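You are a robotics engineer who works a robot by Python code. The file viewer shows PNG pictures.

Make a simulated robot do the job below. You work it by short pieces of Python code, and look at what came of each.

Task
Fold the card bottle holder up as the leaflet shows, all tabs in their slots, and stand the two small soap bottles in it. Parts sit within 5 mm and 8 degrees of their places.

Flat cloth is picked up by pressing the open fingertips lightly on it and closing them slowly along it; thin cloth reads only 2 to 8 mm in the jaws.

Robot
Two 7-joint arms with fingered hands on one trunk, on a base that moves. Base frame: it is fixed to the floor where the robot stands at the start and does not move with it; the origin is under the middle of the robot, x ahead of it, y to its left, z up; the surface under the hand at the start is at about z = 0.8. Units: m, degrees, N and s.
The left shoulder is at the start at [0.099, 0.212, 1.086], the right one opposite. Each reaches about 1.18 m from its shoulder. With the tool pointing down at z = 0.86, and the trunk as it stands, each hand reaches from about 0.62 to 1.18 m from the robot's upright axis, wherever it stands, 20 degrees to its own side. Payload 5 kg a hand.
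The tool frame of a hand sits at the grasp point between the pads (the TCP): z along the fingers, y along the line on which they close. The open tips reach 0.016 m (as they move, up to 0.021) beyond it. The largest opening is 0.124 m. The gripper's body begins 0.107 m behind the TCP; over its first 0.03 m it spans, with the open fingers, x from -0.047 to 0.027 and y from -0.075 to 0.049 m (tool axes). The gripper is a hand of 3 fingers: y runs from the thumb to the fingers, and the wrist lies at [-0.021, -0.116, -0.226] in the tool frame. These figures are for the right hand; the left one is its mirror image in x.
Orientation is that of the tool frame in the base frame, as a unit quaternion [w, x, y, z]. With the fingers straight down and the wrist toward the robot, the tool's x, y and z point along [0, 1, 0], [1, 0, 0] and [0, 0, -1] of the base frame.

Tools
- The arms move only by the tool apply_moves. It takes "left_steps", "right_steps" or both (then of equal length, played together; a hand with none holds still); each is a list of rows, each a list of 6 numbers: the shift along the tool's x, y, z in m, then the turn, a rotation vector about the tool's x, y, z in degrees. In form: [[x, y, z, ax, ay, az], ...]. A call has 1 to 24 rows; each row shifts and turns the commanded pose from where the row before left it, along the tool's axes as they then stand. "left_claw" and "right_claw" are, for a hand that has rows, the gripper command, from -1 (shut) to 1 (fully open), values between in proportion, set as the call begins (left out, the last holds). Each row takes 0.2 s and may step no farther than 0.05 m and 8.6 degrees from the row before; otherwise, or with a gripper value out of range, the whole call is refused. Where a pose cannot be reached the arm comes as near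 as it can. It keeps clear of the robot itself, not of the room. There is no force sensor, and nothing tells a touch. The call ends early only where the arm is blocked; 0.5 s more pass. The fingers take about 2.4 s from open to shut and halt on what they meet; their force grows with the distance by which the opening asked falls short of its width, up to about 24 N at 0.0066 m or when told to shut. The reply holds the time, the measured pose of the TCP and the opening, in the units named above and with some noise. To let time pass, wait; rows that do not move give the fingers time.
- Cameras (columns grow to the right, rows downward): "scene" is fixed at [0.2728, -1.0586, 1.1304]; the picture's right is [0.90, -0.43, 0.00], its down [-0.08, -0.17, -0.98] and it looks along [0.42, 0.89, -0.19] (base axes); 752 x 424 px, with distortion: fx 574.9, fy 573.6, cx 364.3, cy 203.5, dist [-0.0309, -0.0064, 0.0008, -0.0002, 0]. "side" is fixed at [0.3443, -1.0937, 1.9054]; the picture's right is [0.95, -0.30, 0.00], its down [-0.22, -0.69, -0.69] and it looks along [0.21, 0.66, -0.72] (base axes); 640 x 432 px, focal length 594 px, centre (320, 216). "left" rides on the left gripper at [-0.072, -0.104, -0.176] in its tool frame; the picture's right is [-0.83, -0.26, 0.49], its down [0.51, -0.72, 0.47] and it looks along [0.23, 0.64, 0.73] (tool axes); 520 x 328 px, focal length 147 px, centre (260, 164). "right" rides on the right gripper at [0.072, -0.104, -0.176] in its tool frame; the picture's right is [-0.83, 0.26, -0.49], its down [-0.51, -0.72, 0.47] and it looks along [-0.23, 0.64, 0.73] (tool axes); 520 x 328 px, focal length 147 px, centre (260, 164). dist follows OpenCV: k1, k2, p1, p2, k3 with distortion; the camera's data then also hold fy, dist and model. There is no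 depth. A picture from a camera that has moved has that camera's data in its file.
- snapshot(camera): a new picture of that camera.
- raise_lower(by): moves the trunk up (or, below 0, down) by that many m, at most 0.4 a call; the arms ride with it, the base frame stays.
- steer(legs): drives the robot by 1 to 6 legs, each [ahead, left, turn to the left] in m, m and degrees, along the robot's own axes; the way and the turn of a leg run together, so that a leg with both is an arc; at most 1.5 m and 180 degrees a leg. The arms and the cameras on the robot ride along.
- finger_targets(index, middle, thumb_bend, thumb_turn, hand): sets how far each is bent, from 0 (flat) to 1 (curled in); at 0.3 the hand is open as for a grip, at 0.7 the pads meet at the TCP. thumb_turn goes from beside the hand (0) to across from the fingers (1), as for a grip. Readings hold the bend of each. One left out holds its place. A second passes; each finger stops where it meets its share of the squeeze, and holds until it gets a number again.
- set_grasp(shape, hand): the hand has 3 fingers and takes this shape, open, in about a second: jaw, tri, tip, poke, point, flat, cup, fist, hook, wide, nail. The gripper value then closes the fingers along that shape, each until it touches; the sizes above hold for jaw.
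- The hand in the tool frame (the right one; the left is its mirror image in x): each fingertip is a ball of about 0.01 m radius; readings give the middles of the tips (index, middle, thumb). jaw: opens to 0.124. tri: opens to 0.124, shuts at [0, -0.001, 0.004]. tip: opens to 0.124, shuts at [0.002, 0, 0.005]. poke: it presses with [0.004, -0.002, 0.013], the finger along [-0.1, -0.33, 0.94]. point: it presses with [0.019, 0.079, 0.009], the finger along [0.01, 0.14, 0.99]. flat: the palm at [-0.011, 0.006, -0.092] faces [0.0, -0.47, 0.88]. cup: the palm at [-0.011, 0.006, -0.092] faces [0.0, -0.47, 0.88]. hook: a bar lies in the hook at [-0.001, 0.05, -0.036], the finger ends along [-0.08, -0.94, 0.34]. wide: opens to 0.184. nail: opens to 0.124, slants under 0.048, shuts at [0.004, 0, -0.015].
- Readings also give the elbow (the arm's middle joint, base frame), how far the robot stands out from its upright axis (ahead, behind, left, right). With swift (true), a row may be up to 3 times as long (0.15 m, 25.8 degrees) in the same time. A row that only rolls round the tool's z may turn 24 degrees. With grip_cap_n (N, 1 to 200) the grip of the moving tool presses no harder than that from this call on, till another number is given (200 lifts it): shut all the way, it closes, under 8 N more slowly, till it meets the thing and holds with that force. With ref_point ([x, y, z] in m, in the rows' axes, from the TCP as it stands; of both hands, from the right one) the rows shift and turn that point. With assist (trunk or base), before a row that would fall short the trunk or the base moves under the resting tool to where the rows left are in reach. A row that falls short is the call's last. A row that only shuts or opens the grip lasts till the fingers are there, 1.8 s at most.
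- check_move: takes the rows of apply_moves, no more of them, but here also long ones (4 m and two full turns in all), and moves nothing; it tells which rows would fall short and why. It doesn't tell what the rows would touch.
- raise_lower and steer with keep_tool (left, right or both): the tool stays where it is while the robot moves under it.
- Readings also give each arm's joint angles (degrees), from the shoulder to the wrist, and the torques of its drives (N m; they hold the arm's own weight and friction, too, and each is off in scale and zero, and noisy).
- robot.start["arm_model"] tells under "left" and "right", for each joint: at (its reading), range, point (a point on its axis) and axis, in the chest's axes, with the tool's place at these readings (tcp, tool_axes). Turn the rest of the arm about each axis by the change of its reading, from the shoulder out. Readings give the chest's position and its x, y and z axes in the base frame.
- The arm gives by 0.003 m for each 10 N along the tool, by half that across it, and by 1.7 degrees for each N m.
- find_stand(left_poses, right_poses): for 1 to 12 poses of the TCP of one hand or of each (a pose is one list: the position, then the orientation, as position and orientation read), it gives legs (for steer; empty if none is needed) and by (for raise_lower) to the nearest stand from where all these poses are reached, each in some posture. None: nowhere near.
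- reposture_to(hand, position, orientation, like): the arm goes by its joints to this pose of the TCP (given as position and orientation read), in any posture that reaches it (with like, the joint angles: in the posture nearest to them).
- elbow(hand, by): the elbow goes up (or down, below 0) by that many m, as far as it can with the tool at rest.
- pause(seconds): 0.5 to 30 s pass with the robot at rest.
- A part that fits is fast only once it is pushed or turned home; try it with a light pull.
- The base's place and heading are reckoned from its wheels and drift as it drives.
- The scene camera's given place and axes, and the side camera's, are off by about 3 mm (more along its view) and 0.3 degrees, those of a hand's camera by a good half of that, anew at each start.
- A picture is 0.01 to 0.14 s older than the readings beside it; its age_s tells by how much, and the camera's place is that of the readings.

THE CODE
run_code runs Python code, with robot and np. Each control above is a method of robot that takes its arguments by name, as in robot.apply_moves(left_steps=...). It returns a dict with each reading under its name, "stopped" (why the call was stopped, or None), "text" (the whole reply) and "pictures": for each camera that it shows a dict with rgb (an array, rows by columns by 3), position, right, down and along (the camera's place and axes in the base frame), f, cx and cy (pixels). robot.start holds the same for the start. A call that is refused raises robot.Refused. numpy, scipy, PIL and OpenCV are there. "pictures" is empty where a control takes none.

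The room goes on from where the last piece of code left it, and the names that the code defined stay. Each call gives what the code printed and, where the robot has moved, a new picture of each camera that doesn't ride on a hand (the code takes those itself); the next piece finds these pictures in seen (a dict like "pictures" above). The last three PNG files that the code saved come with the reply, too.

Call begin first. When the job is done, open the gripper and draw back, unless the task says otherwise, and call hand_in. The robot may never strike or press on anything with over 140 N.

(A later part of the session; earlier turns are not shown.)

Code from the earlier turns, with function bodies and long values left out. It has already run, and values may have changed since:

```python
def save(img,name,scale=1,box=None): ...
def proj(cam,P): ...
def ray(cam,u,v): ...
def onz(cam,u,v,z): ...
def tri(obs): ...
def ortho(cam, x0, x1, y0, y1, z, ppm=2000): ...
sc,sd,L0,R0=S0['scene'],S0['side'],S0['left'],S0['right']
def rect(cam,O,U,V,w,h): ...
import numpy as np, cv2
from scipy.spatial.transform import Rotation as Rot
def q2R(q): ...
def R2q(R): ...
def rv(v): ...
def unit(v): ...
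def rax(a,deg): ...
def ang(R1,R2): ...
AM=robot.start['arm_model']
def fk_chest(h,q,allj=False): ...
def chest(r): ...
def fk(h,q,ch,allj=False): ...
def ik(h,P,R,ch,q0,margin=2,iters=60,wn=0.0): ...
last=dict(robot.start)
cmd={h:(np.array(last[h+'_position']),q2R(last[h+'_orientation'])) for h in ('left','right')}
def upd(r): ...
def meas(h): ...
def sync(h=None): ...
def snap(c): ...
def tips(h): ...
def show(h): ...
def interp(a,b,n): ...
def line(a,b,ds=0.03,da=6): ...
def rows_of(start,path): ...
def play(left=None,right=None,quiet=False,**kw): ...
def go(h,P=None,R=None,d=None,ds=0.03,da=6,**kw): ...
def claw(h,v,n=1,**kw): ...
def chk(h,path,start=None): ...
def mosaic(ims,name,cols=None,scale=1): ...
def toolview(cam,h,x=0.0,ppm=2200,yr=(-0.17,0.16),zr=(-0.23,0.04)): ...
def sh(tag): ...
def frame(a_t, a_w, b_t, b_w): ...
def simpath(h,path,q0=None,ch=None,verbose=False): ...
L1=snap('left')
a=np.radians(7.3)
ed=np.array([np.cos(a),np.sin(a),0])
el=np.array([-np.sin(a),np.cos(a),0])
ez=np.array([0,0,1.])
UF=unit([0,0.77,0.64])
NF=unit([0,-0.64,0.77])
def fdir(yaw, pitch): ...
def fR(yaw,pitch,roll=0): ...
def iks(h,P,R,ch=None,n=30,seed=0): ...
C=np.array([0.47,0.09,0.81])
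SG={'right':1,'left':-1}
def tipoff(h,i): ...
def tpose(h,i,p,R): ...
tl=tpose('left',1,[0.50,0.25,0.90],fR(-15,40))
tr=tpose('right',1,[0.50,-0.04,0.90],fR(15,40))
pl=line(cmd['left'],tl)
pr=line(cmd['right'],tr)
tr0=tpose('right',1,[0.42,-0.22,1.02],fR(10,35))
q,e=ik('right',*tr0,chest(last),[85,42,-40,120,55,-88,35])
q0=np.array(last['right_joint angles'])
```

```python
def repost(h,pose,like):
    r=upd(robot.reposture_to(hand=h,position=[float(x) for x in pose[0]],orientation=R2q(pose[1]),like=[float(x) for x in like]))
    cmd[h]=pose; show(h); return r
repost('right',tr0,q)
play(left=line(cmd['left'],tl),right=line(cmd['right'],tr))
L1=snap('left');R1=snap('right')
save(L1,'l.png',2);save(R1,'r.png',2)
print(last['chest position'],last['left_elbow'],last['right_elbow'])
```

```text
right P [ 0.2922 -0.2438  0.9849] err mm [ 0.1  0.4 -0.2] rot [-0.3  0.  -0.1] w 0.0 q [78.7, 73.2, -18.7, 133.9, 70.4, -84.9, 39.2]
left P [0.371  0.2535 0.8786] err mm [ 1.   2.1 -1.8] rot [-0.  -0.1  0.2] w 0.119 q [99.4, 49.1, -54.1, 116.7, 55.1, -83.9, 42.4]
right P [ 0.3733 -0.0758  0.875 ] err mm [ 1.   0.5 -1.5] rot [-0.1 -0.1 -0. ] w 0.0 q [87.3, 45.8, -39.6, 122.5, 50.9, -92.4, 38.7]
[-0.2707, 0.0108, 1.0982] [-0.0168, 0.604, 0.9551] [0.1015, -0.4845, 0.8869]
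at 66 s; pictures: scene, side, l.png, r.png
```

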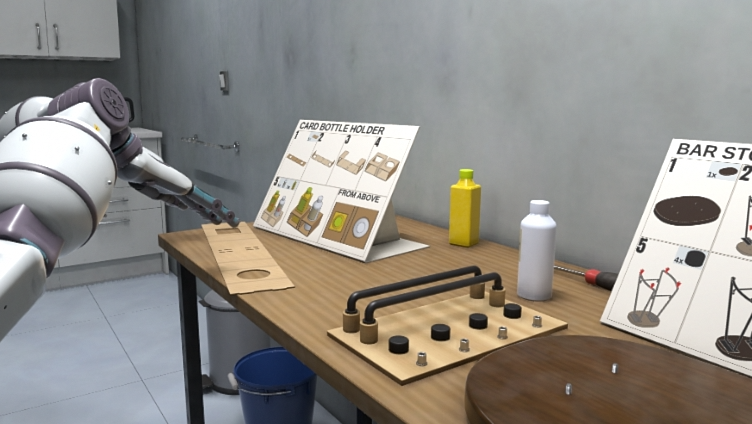

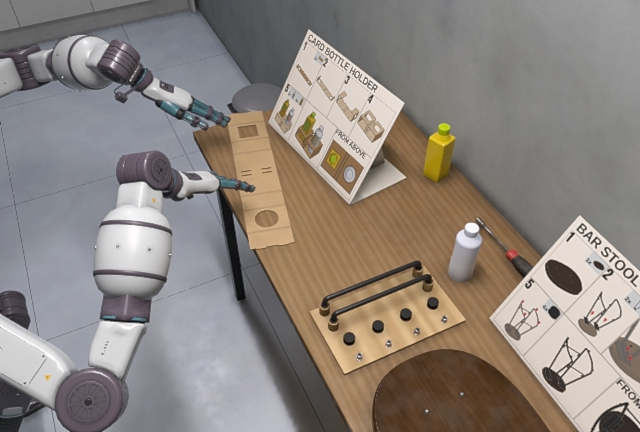

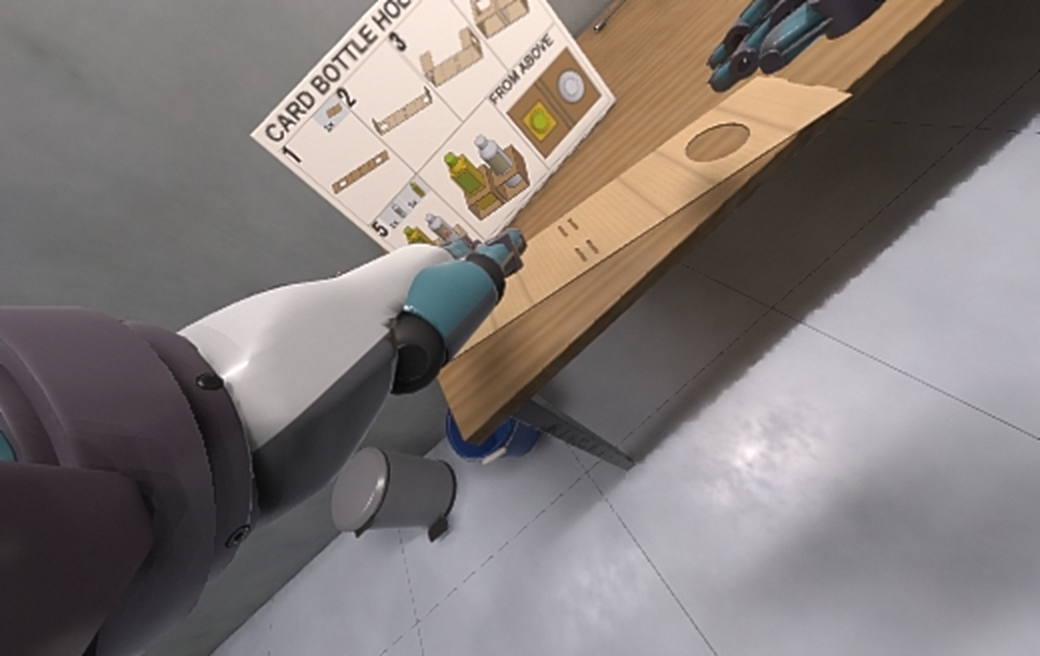

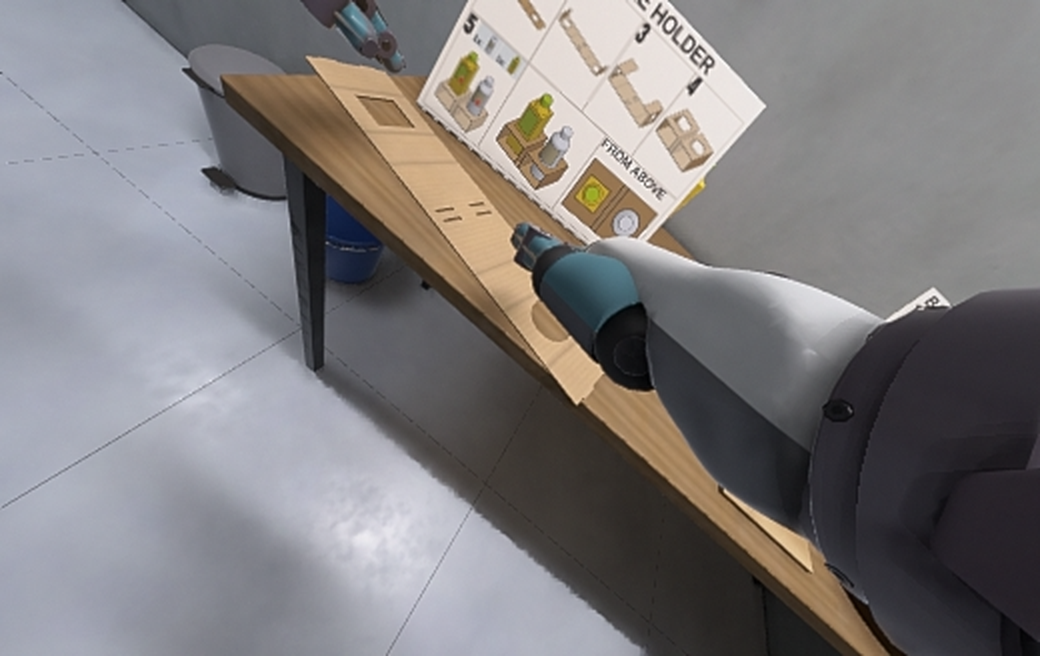

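```python
for i in range(4):
    upd(robot.pause(seconds=0.5)); show('left'); show('right')
def cframe(x,y,z,yaw):
    a=np.radians(yaw); return np.array([x,y,z]),np.array([[np.cos(a),-np.sin(a),0],[np.sin(a),np.cos(a),0],[0,0,1]])  # cols: w (depth), s (left), up
def cortho(cam,cf,s0=0.30,s1=-0.30,w0=0.07,w1=-0.07,ppm=2500,dz=0,grid=0.01):
    O,R=cf
    im=rect(cam,O+R@np.array([w0,s0,dz]),R[:,1]*(s1-s0),R[:,0]*(w1-w0),int(round((s0-s1)*ppm))+1,int(round((w0-w1)*ppm))+1).copy()
    if grid:
        for k in range(int(np.ceil(s1/grid)),int(np.floor(s0/grid))+1):
            u=int(round((s0-k*grid)*ppm)); cv2.line(im,(u,0),(u,12 if k%5==0 else 6),(255,0,0),1)
            if k%5==0: cv2.putText(im,'%d'%round(k*grid*1000),(u-8,24),0,0.35,(255,0,0))
        for k in range(int(np.ceil(w1/grid)),int(np.floor(w0/grid))+1):
            v=int(round((w0-k*grid)*ppm)); cv2.line(im,(0,v),(12 if k%5==0 else 6,v),(255,0,0),1)
    return im
cf=cframe(0.547,0.127,0.803,-5.2)
L2=snap('left');R2=snap('right')
mosaic([cortho(c,cf) for c in (L0,L1,R2,sd)],'a.png',1)
```

```text
left P [0.371  0.2535 0.8786] err mm [ 1.   2.1 -1.8] rot [-0.  -0.1  0.2] w 0.119 q [99.4, 49.1, -54.1, 116.7, 55.1, -83.9, 42.4]
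right P [ 0.3733 -0.0757  0.875 ] err mm [ 1.   0.6 -1.5] rot [-0.1 -0.1 -0. ] w 0.0 q [87.3, 45.8, -39.6, 122.5, 50.9, -92.3, 38.7]
left P [0.3711 0.2535 0.8786] err mm [ 1.1  2.1 -1.8] rot [-0.  -0.1  0.2] w 0.119 q [99.4, 49.1, -54.1, 116.7, 55.1, -83.9, 42.4]
right P [ 0.3734 -0.0757  0.875 ] err mm [ 1.1  0.6 -1.5] rot [-0.1 -0.1 -0. ] w 0.0 q [87.3, 45.8, -39.6, 122.5, 50.9, -92.3, 38.7]
left P [0.3711 0.2535 0.8786] err mm [ 1.1  2.1 -1.8] rot [-0.  -0.1  0.2] w 0.119 q [99.4, 49.1, -54.1, 116.7, 55.1, -83.9, 42.4]
right P [ 0.3734 -0.0757  0.875 ] err mm [ 1.1  0.6 -1.5] rot [-0.1 -0.1 -0. ] w 0.0 q [87.3, 45.8, -39.6, 122.5, 50.9, -92.3, 38.7]
left P [0.3711 0.2536 0.8786] err mm [ 1.1  2.2 -1.8] rot [-0.  -0.1  0.2] w 0.119 q [99.4, 49.1, -54.1, 116.7, 55.1, -83.9, 42.4]
right P [ 0.3733 -0.0757  0.875 ] err mm [ 1.   0.6 -1.5] rot [-0.1 -0.1 -0. ] w 0.0 q [87.3, 45.8, -39.6, 122.5, 50.9, -92.3, 38.7]
at 68 s; pictures: scene, side, a.png
```

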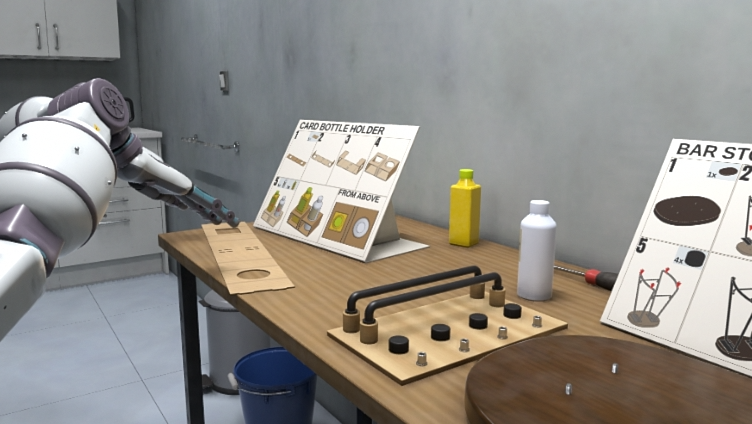

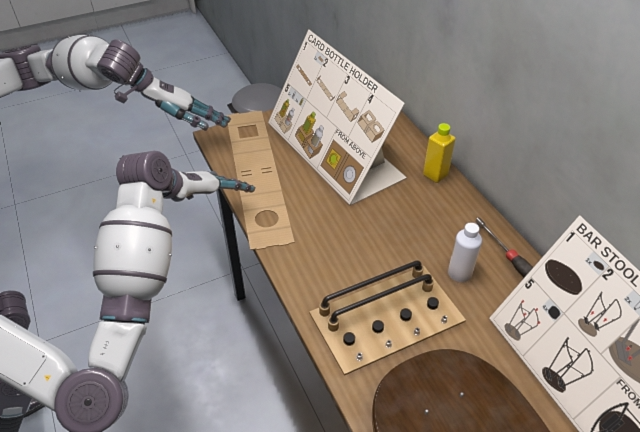

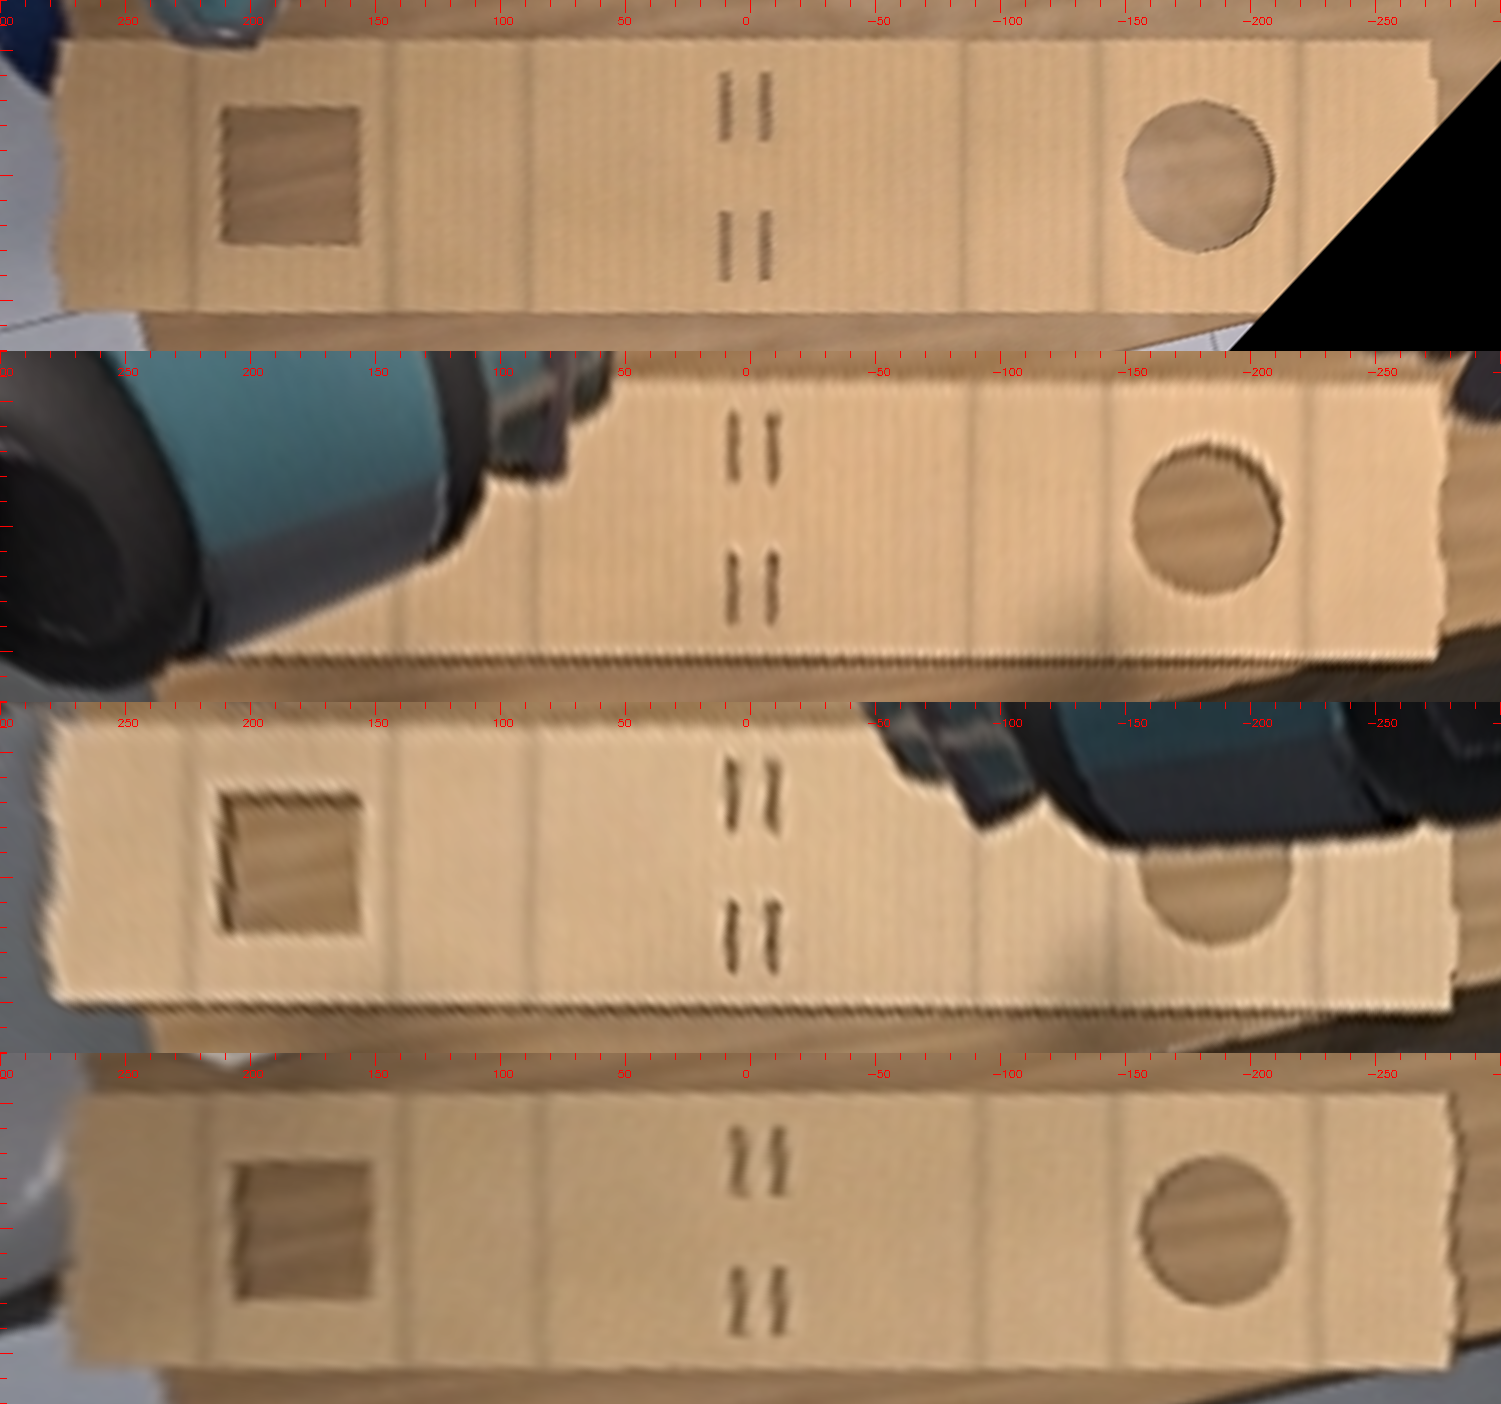

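```python
def cw(cf,s,w,z): return cf[0]+cf[1]@np.array([w,s,z])
cf=cframe(0.549,0.125,0.803,-5.3)
TO={h:tipoff(h,1).copy() for h in SG}
def tp(h,p,R): return (np.array(p,float)-R@TO[h],R)
RL=fR(-22,40);RR=fR(8,40)
play(left=line(cmd['left'],tp('left',cw(cf,0.115,0.01,0.025),RL),0.02),right=line(cmd['right'],tp('right',cw(cf,-0.115,0.01,0.025),RR),0.02))
def log(h,i=1):
    P,R=meas(h); Pc,Rc=cmd[h]
    print(h[0],'cmd tip',np.round(Pc+Rc@TO[h],4),'tip',np.round(tips(h)[i],4),'dP',np.round((P-Pc)*1000,1),'dtip',np.round((tipoff(h,i)-TO[h])*1000,1),last[h+'_bend'][:2],last[h+'_joint torques'])
log('left');log('right')
for z in (0.019,0.016,0.014,0.012,0.010,0.008):
    play(left=[tp('left',cw(cf,0.115,0.01,z),RL)]*2,right=[tp('right',cw(cf,-0.115,0.01,z),RR)]*2,quiet=True)
    log('left');log('right')
mosaic([snap('left'),snap('right')],'a.png',2,1.5)
```

```text
left P [0.4406 0.2578 0.8074] err mm [-0.4  1.5 -1. ] rot [ 0. -0. -0.] w 0.119 q [96.7, 44.9, -56.8, 103.9, 54.9, -72.8, 28.9]
right P [ 0.4158 -0.0094  0.8054] err mm [-1.4  1.5  0.9] rot [-0.2  0.2 -0. ] w 0.0 q [86.9, 36.6, -47.2, 114.2, 38.3, -91.3, 45.2]
l cmd tip [0.5696 0.2386 0.828 ] tip [0.5692 0.2401 0.827 ] dP [-0.4  1.5 -1. ] dtip [0. 0. 0.] [0.0, 0.0] [34.33, 8.43, 20.61, 5.88, -0.55, 1.6, 0.38]
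r cmd tip [0.5483 0.0096 0.828 ] tip [0.5471 0.011  0.8284] dP [-1.4  1.5  0.9] dtip [0. 0. 0.] [0.01, 0.0] [36.39, 7.29, 15.95, 4.55, -0.88, 1.04, 0.25]
l cmd tip [0.5696 0.2386 0.822 ] tip [0.5685 0.2399 0.8215] dP [-1.1  1.3 -0.5] dtip [0. 0. 0.] [0.0, 0.0] [35.14, 9.42, 20.77, 6.06, -0.32, 1.38, 0.52]
r cmd tip [0.5483 0.0096 0.822 ] tip [0.5481 0.011  0.821 ] dP [-0.4  1.5 -0.5] dtip [0. 0. 0.] [0.01, 0.0] [36.78, 8.25, 15.92, 5.22, -0.71, 1.06, 0.23]
l cmd tip [0.5696 0.2386 0.819 ] tip [0.5672 0.2407 0.8184] dP [-2.4  2.1 -0.6] dtip [0. 0. 0.] [0.0, 0.0] [35.04, 8.91, 20.96, 6.41, -0.41, 1.57, 0.4]
r cmd tip [0.5483 0.0096 0.819 ] tip [0.5483 0.0109 0.8202] dP [-0.2  1.4  1.7] dtip [0. 0. 0.] [0.01, 0.0] [36.44, 9.0, 15.98, 5.15, -0.8, 1.21, 0.24]
l cmd tip [0.5696 0.2386 0.817 ] tip [0.569  0.2397 0.8159] dP [-0.6  1.1 -1.1] dtip [0. 0. 0.] [0.0, 0.0] [34.98, 9.34, 21.29, 6.91, -0.41, 1.48, 0.5]
r cmd tip [0.5483 0.0096 0.817 ] tip [0.5476 0.0098 0.8169] dP [-0.9  0.3  0.4] dtip [0. 0. 0.] [0.01, 0.0] [35.57, 8.39, 15.21, 5.26, -0.77, 1.06, 0.28]
l cmd tip [0.5696 0.2386 0.815 ] tip [0.5682 0.2403 0.8144] dP [-1.4  1.7 -0.6] dtip [0. 0. 0.] [0.0, 0.0] [35.02, 10.51, 21.11, 6.75, -0.59, 1.52, 0.58]
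r cmd tip [0.5483 0.0096 0.815 ] tip [0.5483 0.0105 0.8145] dP [-0.2  1.  -0. ] dtip [0. 0. 0.] [0.01, 0.0] [35.34, 9.17, 15.45, 5.87, -0.81, 1.14, 0.22]
l cmd tip [0.5696 0.2386 0.813 ] tip [0.5685 0.2391 0.8124] dP [-1.1  0.5 -0.6] dtip [0. 0. 0.] [0.0, 0.0] [35.71, 10.66, 20.97, 6.85, -0.69, 1.49, 0.42]
r cmd tip [0.5483 0.0096 0.813 ] tip [0.5493 0.0098 0.8116] dP [ 0.8  0.3 -0.9] dtip [0. 0. 0.] [0.01, 0.0] [36.13, 9.34, 15.54, 5.1, -0.75, 1.11, 0.11]
l cmd tip [0.5696 0.2386 0.811 ] tip [0.5729 0.2372 0.8164] dP [-0.4  0.   0.3] dtip [-0.4  3.9 -5.1] [0.0, 0.0] [35.59, 8.73, 20.59, 6.85, -0.41, 1.36, 0.35]
r cmd tip [0.5483 0.0096 0.811 ] tip [0.5482 0.0089 0.811 ] dP [-0.1 -0.  -0.5] dtip [-0.8 -0.3 -0.7] [0.01, 0.0] [34.36, 9.13, 15.21, 4.53, -0.69, 0.91, 0.37]
at 74 s; pictures: scene, side, a.png
```

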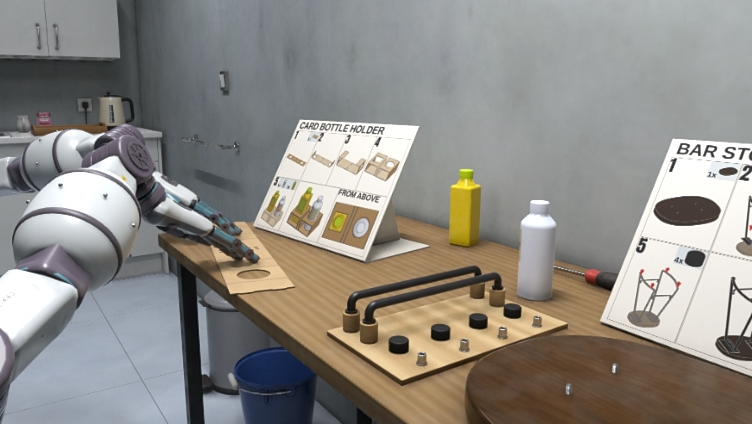

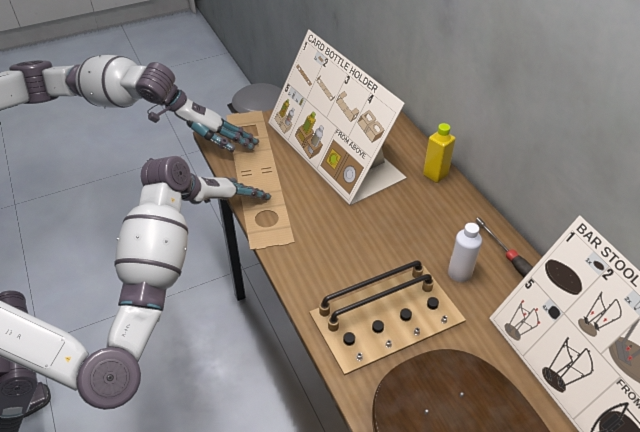

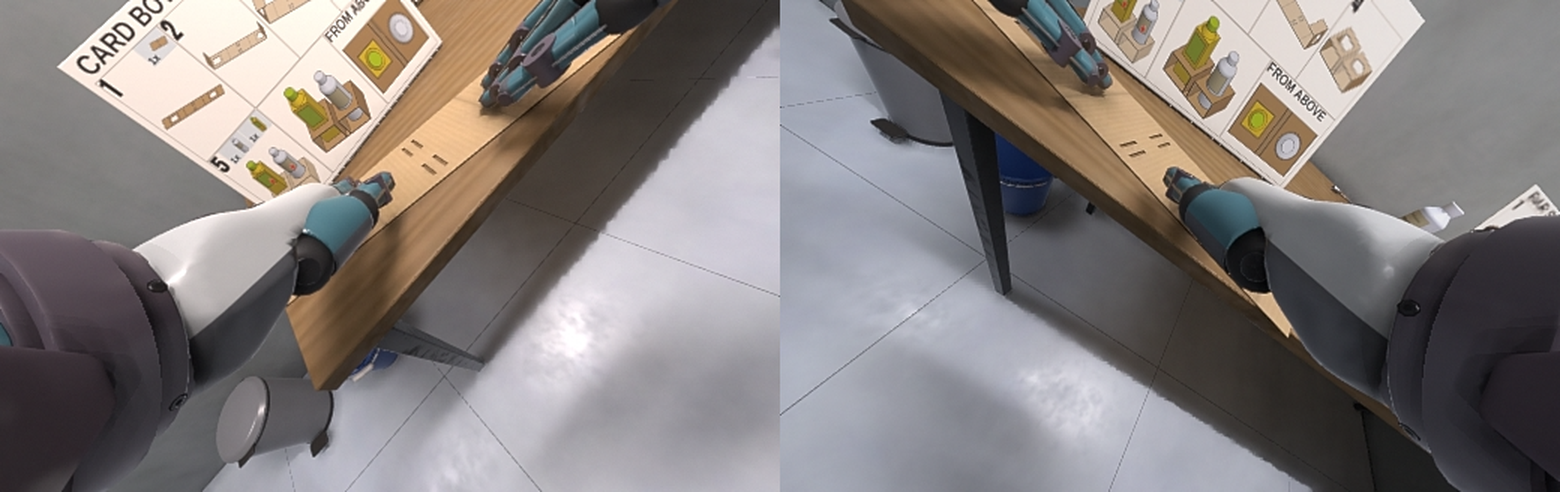

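```python
for z in (0.006,0.004):
    play(left=[tp('left',cw(cf,0.115,0.01,z),RL)]*2,right=[tp('right',cw(cf,-0.115,0.01,z),RR)]*2,quiet=True)
    log('left');log('right')
print(last['left_fingertips'],last['right_fingertips'])
Lc=snap('left');Rc_=snap('right')
mosaic([Lc['rgb'][0:160,220:460],Rc_['rgb'][0:160,80:320]],'a.png',2,3.2)
```

```text
l cmd tip [0.5696 0.2386 0.809 ] tip [0.5697 0.2403 0.8102] dP [-1.3  2.1 -2. ] dtip [ 0.   1.6 -2.4] [0.0, 0.0] [35.79, 8.65, 21.0, 6.64, -0.48, 1.44, 0.38]
r cmd tip [0.5483 0.0096 0.809 ] tip [0.5481 0.0085 0.8117] dP [ 0.5 -0.6  1.2] dtip [-0.4 -0.7 -0.5] [0.01, 0.0] [33.85, 9.29, 15.37, 5.02, -0.63, 0.75, 0.18]
l cmd tip [0.5696 0.2386 0.807 ] tip [0.5707 0.239  0.8118] dP [-1.2  1.6  0.9] dtip [-0.6  2.6 -3.7] [0.0, 0.0] [33.46, 10.04, 20.44, 7.11, -0.31, 1.22, 0.55]
r cmd tip [0.5483 0.0096 0.807 ] tip [0.5483 0.0084 0.8111] dP [ 1.  -0.9  1.9] dtip [ 0.  -0.8 -0.9] [0.01, 0.0] [33.7, 9.09, 13.55, 4.83, -0.49, 0.46, 0.26]
[[-0.0166, 0.1187, -0.0305], [0.0149, 0.1314, -0.0239], [-0.0512, 0.0684, -0.0584]] [[0.0156, 0.1161, -0.0256], [-0.0149, 0.131, -0.025], [0.051, 0.0701, -0.0578]]
at 76 s; pictures: scene, side, a.png
```

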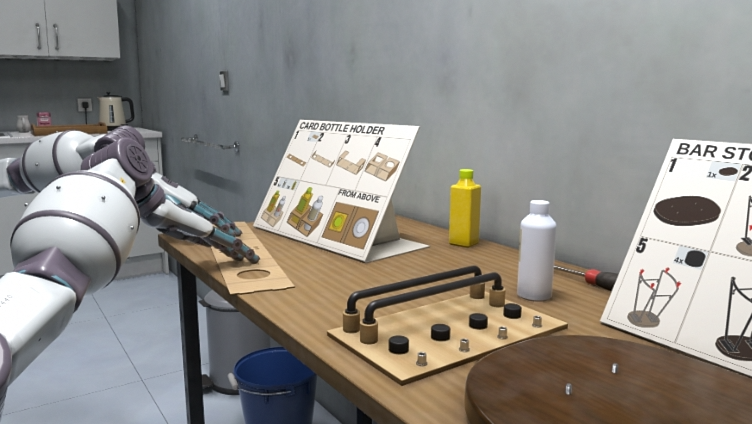

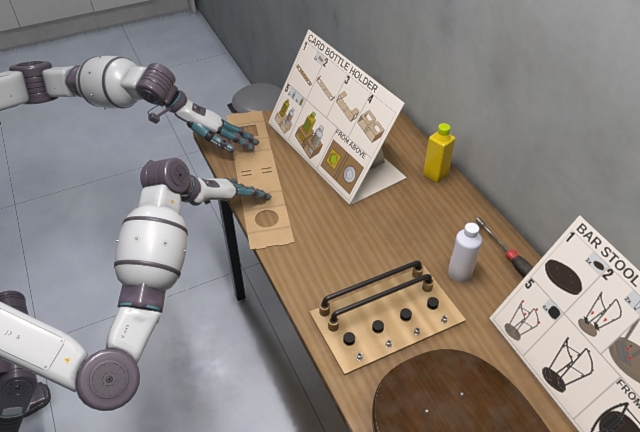

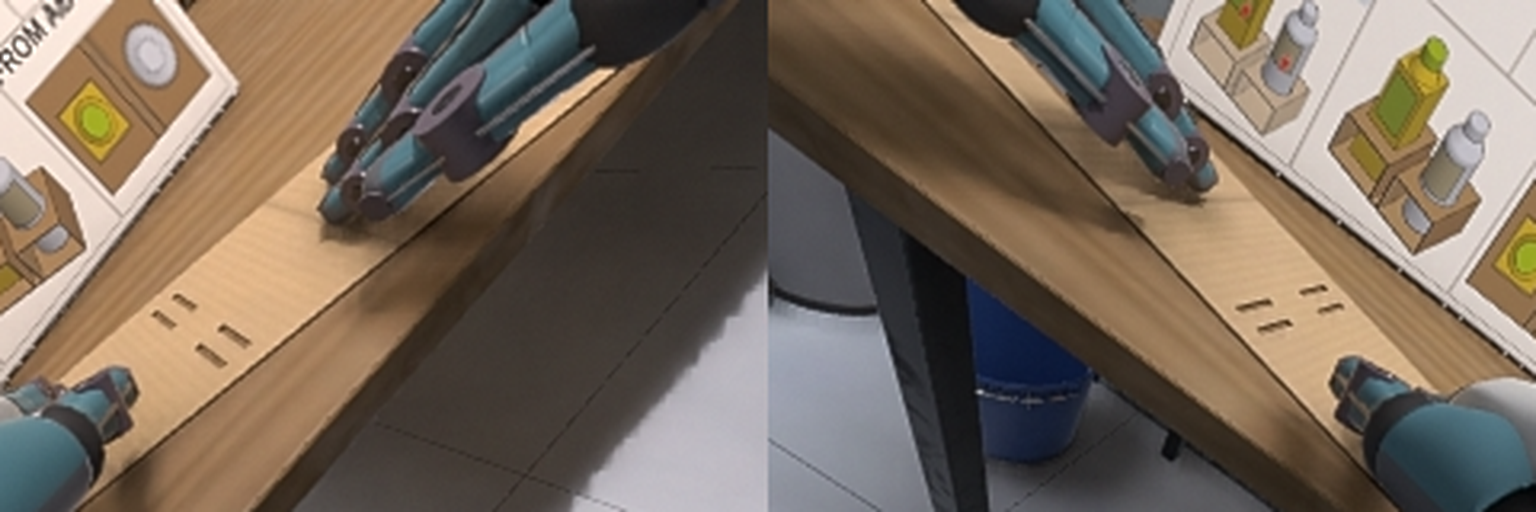

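```python
TO={'left':np.array([0.0152,0.1315,-0.0242]),'right':np.array([-0.0152,0.1315,-0.0242])}
def ctip(h): return cmd[h][0]+cmd[h][1]@TO[h]
def mtip(h):
    P,R=meas(h); return P+R@TO[h]
def log(h,i=1):
    P,R=meas(h); Pc,Rc=cmd[h]
    print(h[0],'cmd tip',np.round(ctip(h),4),'dtip',np.round((mtip(h)-ctip(h))*1000,1),'dP',np.round((P-Pc)*1000,1),'rot',np.round(np.degrees(Rot.from_matrix(R@Rc.T).as_rotvec()),1),'fing',np.round((tipoff(h,i)-TO[h])*1000,1),last[h+'_joint torques'])
pL=ctip('left');pR=ctip('right');pL[2]=0.807;pR[2]=0.807
play(left=[tp('left',pL,RL)]*2,right=[tp('right',pR,RR)]*2,quiet=True);log('left');log('right')
# card pose <-> finger places
def toc(cf,p):
    q=cf[1].T@(np.array(p)-cf[0]); return np.array([q[1],q[0],q[2]])
cL=toc(cf,pL);cR=toc(cf,pR);print(cL,cR)
def dragpath(cfa,cfb,n):
    ya=np.degrees(np.arctan2(cfa[1][1,0],cfa[1][0,0]));yb=np.degrees(np.arctan2(cfb[1][1,0],cfb[1][0,0]))
    L=[];Rr=[]
    for k in range(1,n+1):
        t=k/n; c=cframe(*(cfa[0]+(cfb[0]-cfa[0])*t),ya+(yb-ya)*t); dR=c[1]@cf_start[1].T
        L.append(tp('left',cw(c,*cL),dR@RL));Rr.append(tp('right',cw(c,*cR),dR@RR))
    return L,Rr
cf_start=cf
cfb=cframe(0.534,0.119,0.803,-2.8)
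a_,b_=dragpath(cf,cfb,6); play(left=a_,right=b_,quiet=True);log('left');log('right')
mosaic([cortho(c,cfb) for c in (snap('left'),snap('right'),snap('side'))],'a.png',1)
```

```text
l cmd tip [0.5721 0.2376 0.807 ] dtip [-1.6  1.1  2.9] dP [-1.4  1.1  1.6] rot [-0.1 -0.6 -0. ] fing [-0.5  0.7 -0.5] [32.56, 9.39, 18.3, 5.3, -0.17, 1.14, 0.53]
r cmd tip [0.5481 0.0092 0.807 ] dtip [ 0.2 -0.8  3.7] dP [ 0.5 -0.9  2. ] rot [-0.  -0.8  0.1] fing [ 0.  -0.9  0.5] [32.87, 9.22, 14.7, 4.85, -0.26, 0.39, 0.2]
[0.1143 0.0126 0.004 ] [-0.1154  0.0098  0.004 ]
l cmd tip [0.5522 0.2325 0.807 ] dtip [-0.6  1.8  5.4] dP [-0.3  1.4  3.7] rot [ 0.1 -0.8  0.2] fing [-0.4 -0.6  0.1] [32.35, 8.77, 17.48, 6.56, 0.05, 0.76, 0.39]
r cmd tip [0.5382 0.0033 0.807 ] dtip [0.2 0.3 2.1] dP [0.6 0.4 0.2] rot [ 0.4 -0.8  0. ] fing [ 0.5 -0.4 -1.2] [32.51, 9.55, 14.28, 4.43, 0.08, -0.07, 0.22]
at 78 s; pictures: scene, side, a.png
```

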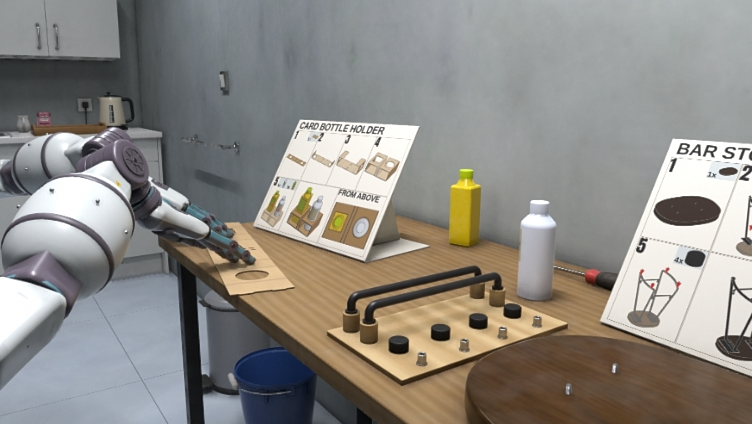

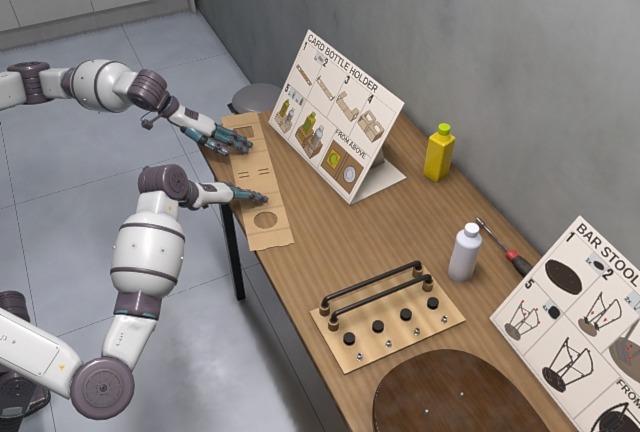

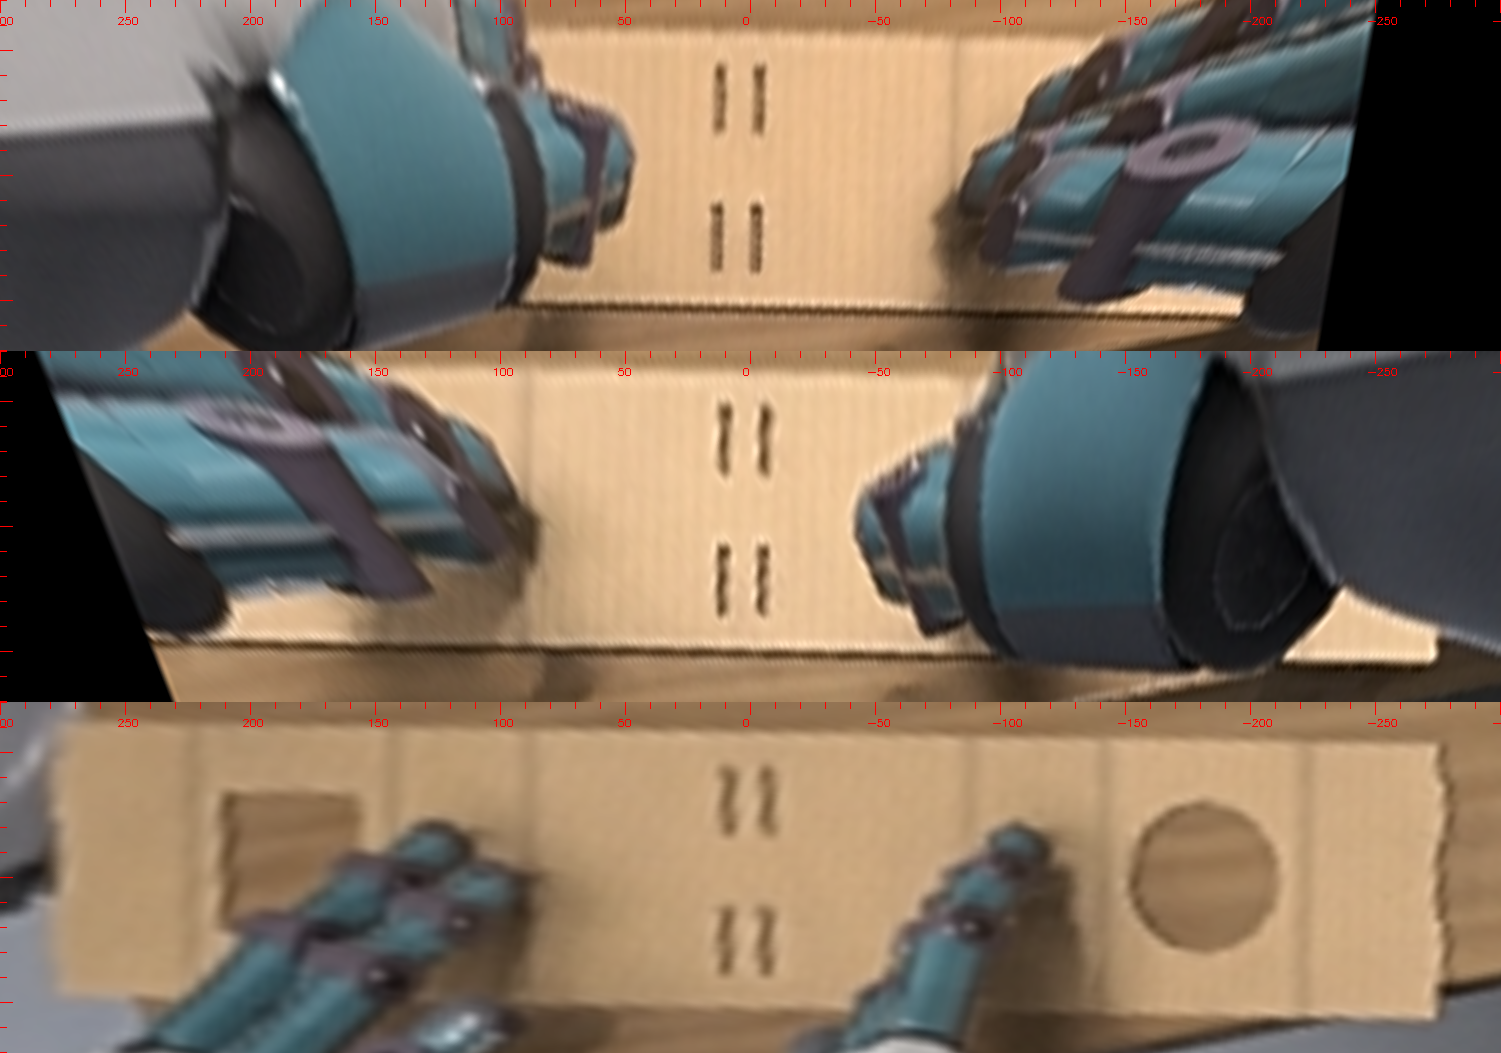

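```python
cfc=cframe(0.4735,0.089,0.803,7.9)
a_,b_=dragpath(cfb,cfc,22); play(left=a_,right=b_,quiet=True);log('left');log('right')
mosaic([cortho(c,cfc) for c in (snap('left'),snap('right'),snap('side'))],'a.png',1)
```

```text
l cmd tip [0.4703 0.2039 0.807 ] dtip [0.8 2.4 3.9] dP [1.3 2.3 1.4] rot [-0.  -1.1  0. ] fing [-0.4 -0.6  0.1] [27.14, 9.59, 16.52, 5.95, -0.04, 0.48, 0.51]
r cmd tip [ 0.4991 -0.0239  0.807 ] dtip [0.5 0.1 5. ] dP [0.8 0.5 2.5] rot [ 0.3 -1.  -0.1] fing [ 0.7 -0.3  0.3] [27.42, 13.05, 14.74, 3.34, 0.02, 0.11, 0.08]
at 83 s; pictures: scene, side, a.png
```

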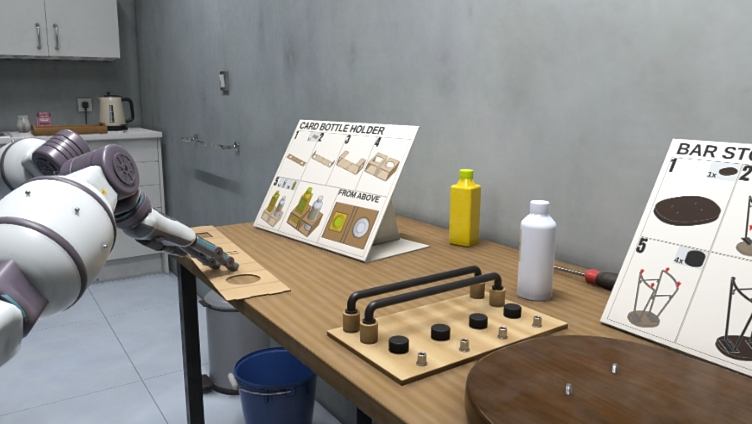

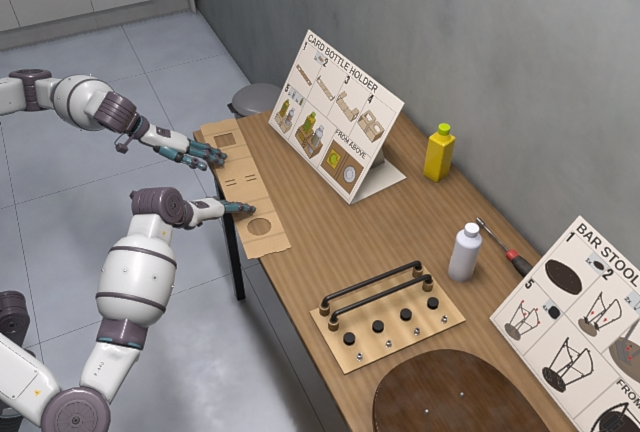

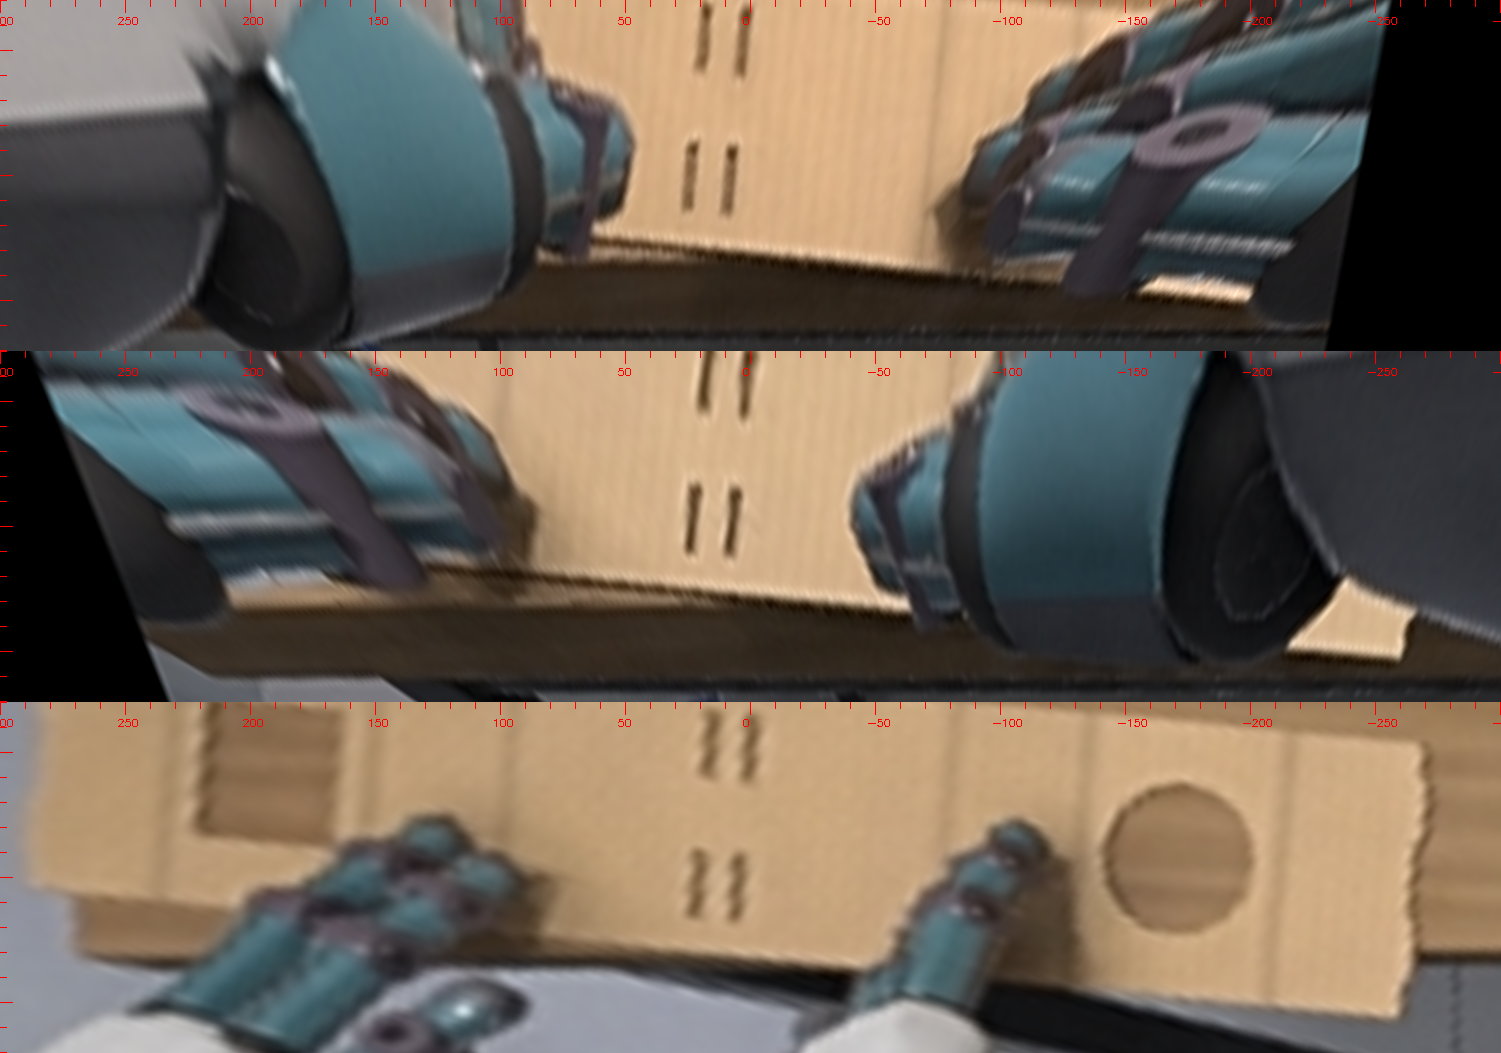

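```python
def cyaw(cf): return np.degrees(np.arctan2(cf[1][1,0],cf[1][0,0]))
SL=np.array([[0.008,0.0278],[-0.008,0.0278],[0.008,-0.0278],[-0.008,-0.0278]])
def sample(cam,P,img=None):
    uv=proj(cam,P).astype(np.float32)
    g=cam['rgb'].astype(np.float32).mean(2) if img is None else img
    return cv2.remap(g,(uv[:,0]-.5).reshape(1,-1),(uv[:,1]-.5).reshape(1,-1),cv2.INTER_LINEAR,borderMode=cv2.BORDER_REPLICATE)[0]
from scipy.optimize import minimize
def fitbase(cam,cf,rng=0.012,slots=(0,1,2,3),edge=True):
    g=cam['rgb'].astype(np.float32).mean(2)
    ww=np.linspace(-0.012,0.012,9)
    dark=np.array([[SL[k,1]+w,SL[k,0],0] for k in slots for w in ww])
    brt=np.array([[SL[k,1]+w,SL[k,0]+d,0] for k in slots for w in ww for d in (-0.005,0.005)])
    end_d=np.array([[SL[k,1]+w,SL[k,0],0] for k in slots for w in (-0.0115,0.0115)]); end_b=np.array([[SL[k,1]+w,SL[k,0],0] for k in slots for w in (-0.0165,0.0165)])
    ss=np.linspace(-0.06,0.06,25)
    e_b=np.array([[-0.0545+0.002,s,0] for s in ss]); e_d=np.array([[-0.0545-0.002,s,0] for s in ss])
    def cost(x):
        c=cframe(*(cf[0]+cf[1]@np.array([x[0],x[1],0])/1000),cyaw(cf)+x[2])
        f=lambda A: sample(cam,c[0]+A@c[1].T,g).mean()
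        return f(dark)-f(brt)+0.5*(f(end_d)-f(end_b))+(0.3*(f(e_d)-f(e_b)) if edge else 0)
    best=min(((cost([a,b,c]),[a,b,c]) for a in np.arange(-rng*1000,rng*1000+.1,3) for b in np.arange(-rng*1000,rng*1000+.1,2) for c in (-3,0,3)),key=lambda t:t[0])
    x0=np.array(best[1]); x=minimize(cost,x0,method='Nelder-Mead',options=dict(initial_simplex=np.vstack([x0,x0+np.eye(3)]),xatol=0.02,fatol=0.005)).x
    c=cframe(*(cf[0]+cf[1]@np.array([x[0],x[1],0])/1000),cyaw(cf)+x[2])
    print('base',np.round(c[0],4),round(cyaw(c),2),'shift w,s,yaw',np.round(x,2),'score',round(cost(x),1))
    return c
play(left=line(cmd['left'],(cmd['left'][0]+[0,0,0.025],cmd['left'][1]),0.01),right=line(cmd['right'],(cmd['right'][0]+[0,0,0.025],cmd['right'][1]),0.01),quiet=True)
cg=cframe(*cw(cfc,0.012,0.026,0),3.0)
Lc,Rc_,Sd=snap('left'),snap('right'),snap('side')
c1=fitbase(Lc,cg);c2=fitbase(Rc_,cg);c3=fitbase(Sd,cg)
mosaic([cortho(c,c1) for c in (Lc,Rc_,Sd)],'a.png',1)
```

```text
base [0.4949 0.1059 0.803 ] 2.15 shift w,s,yaw [-2.65  1.53 -0.85] score -145.6
base [0.4972 0.1034 0.803 ] 2.0 shift w,s,yaw [-0.5  -1.01 -1.  ] score -167.4
base [0.4939 0.1018 0.803 ] 2.54 shift w,s,yaw [-3.82 -2.45 -0.46] score -89.7
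at 85 s; pictures: scene, side, a.png
```

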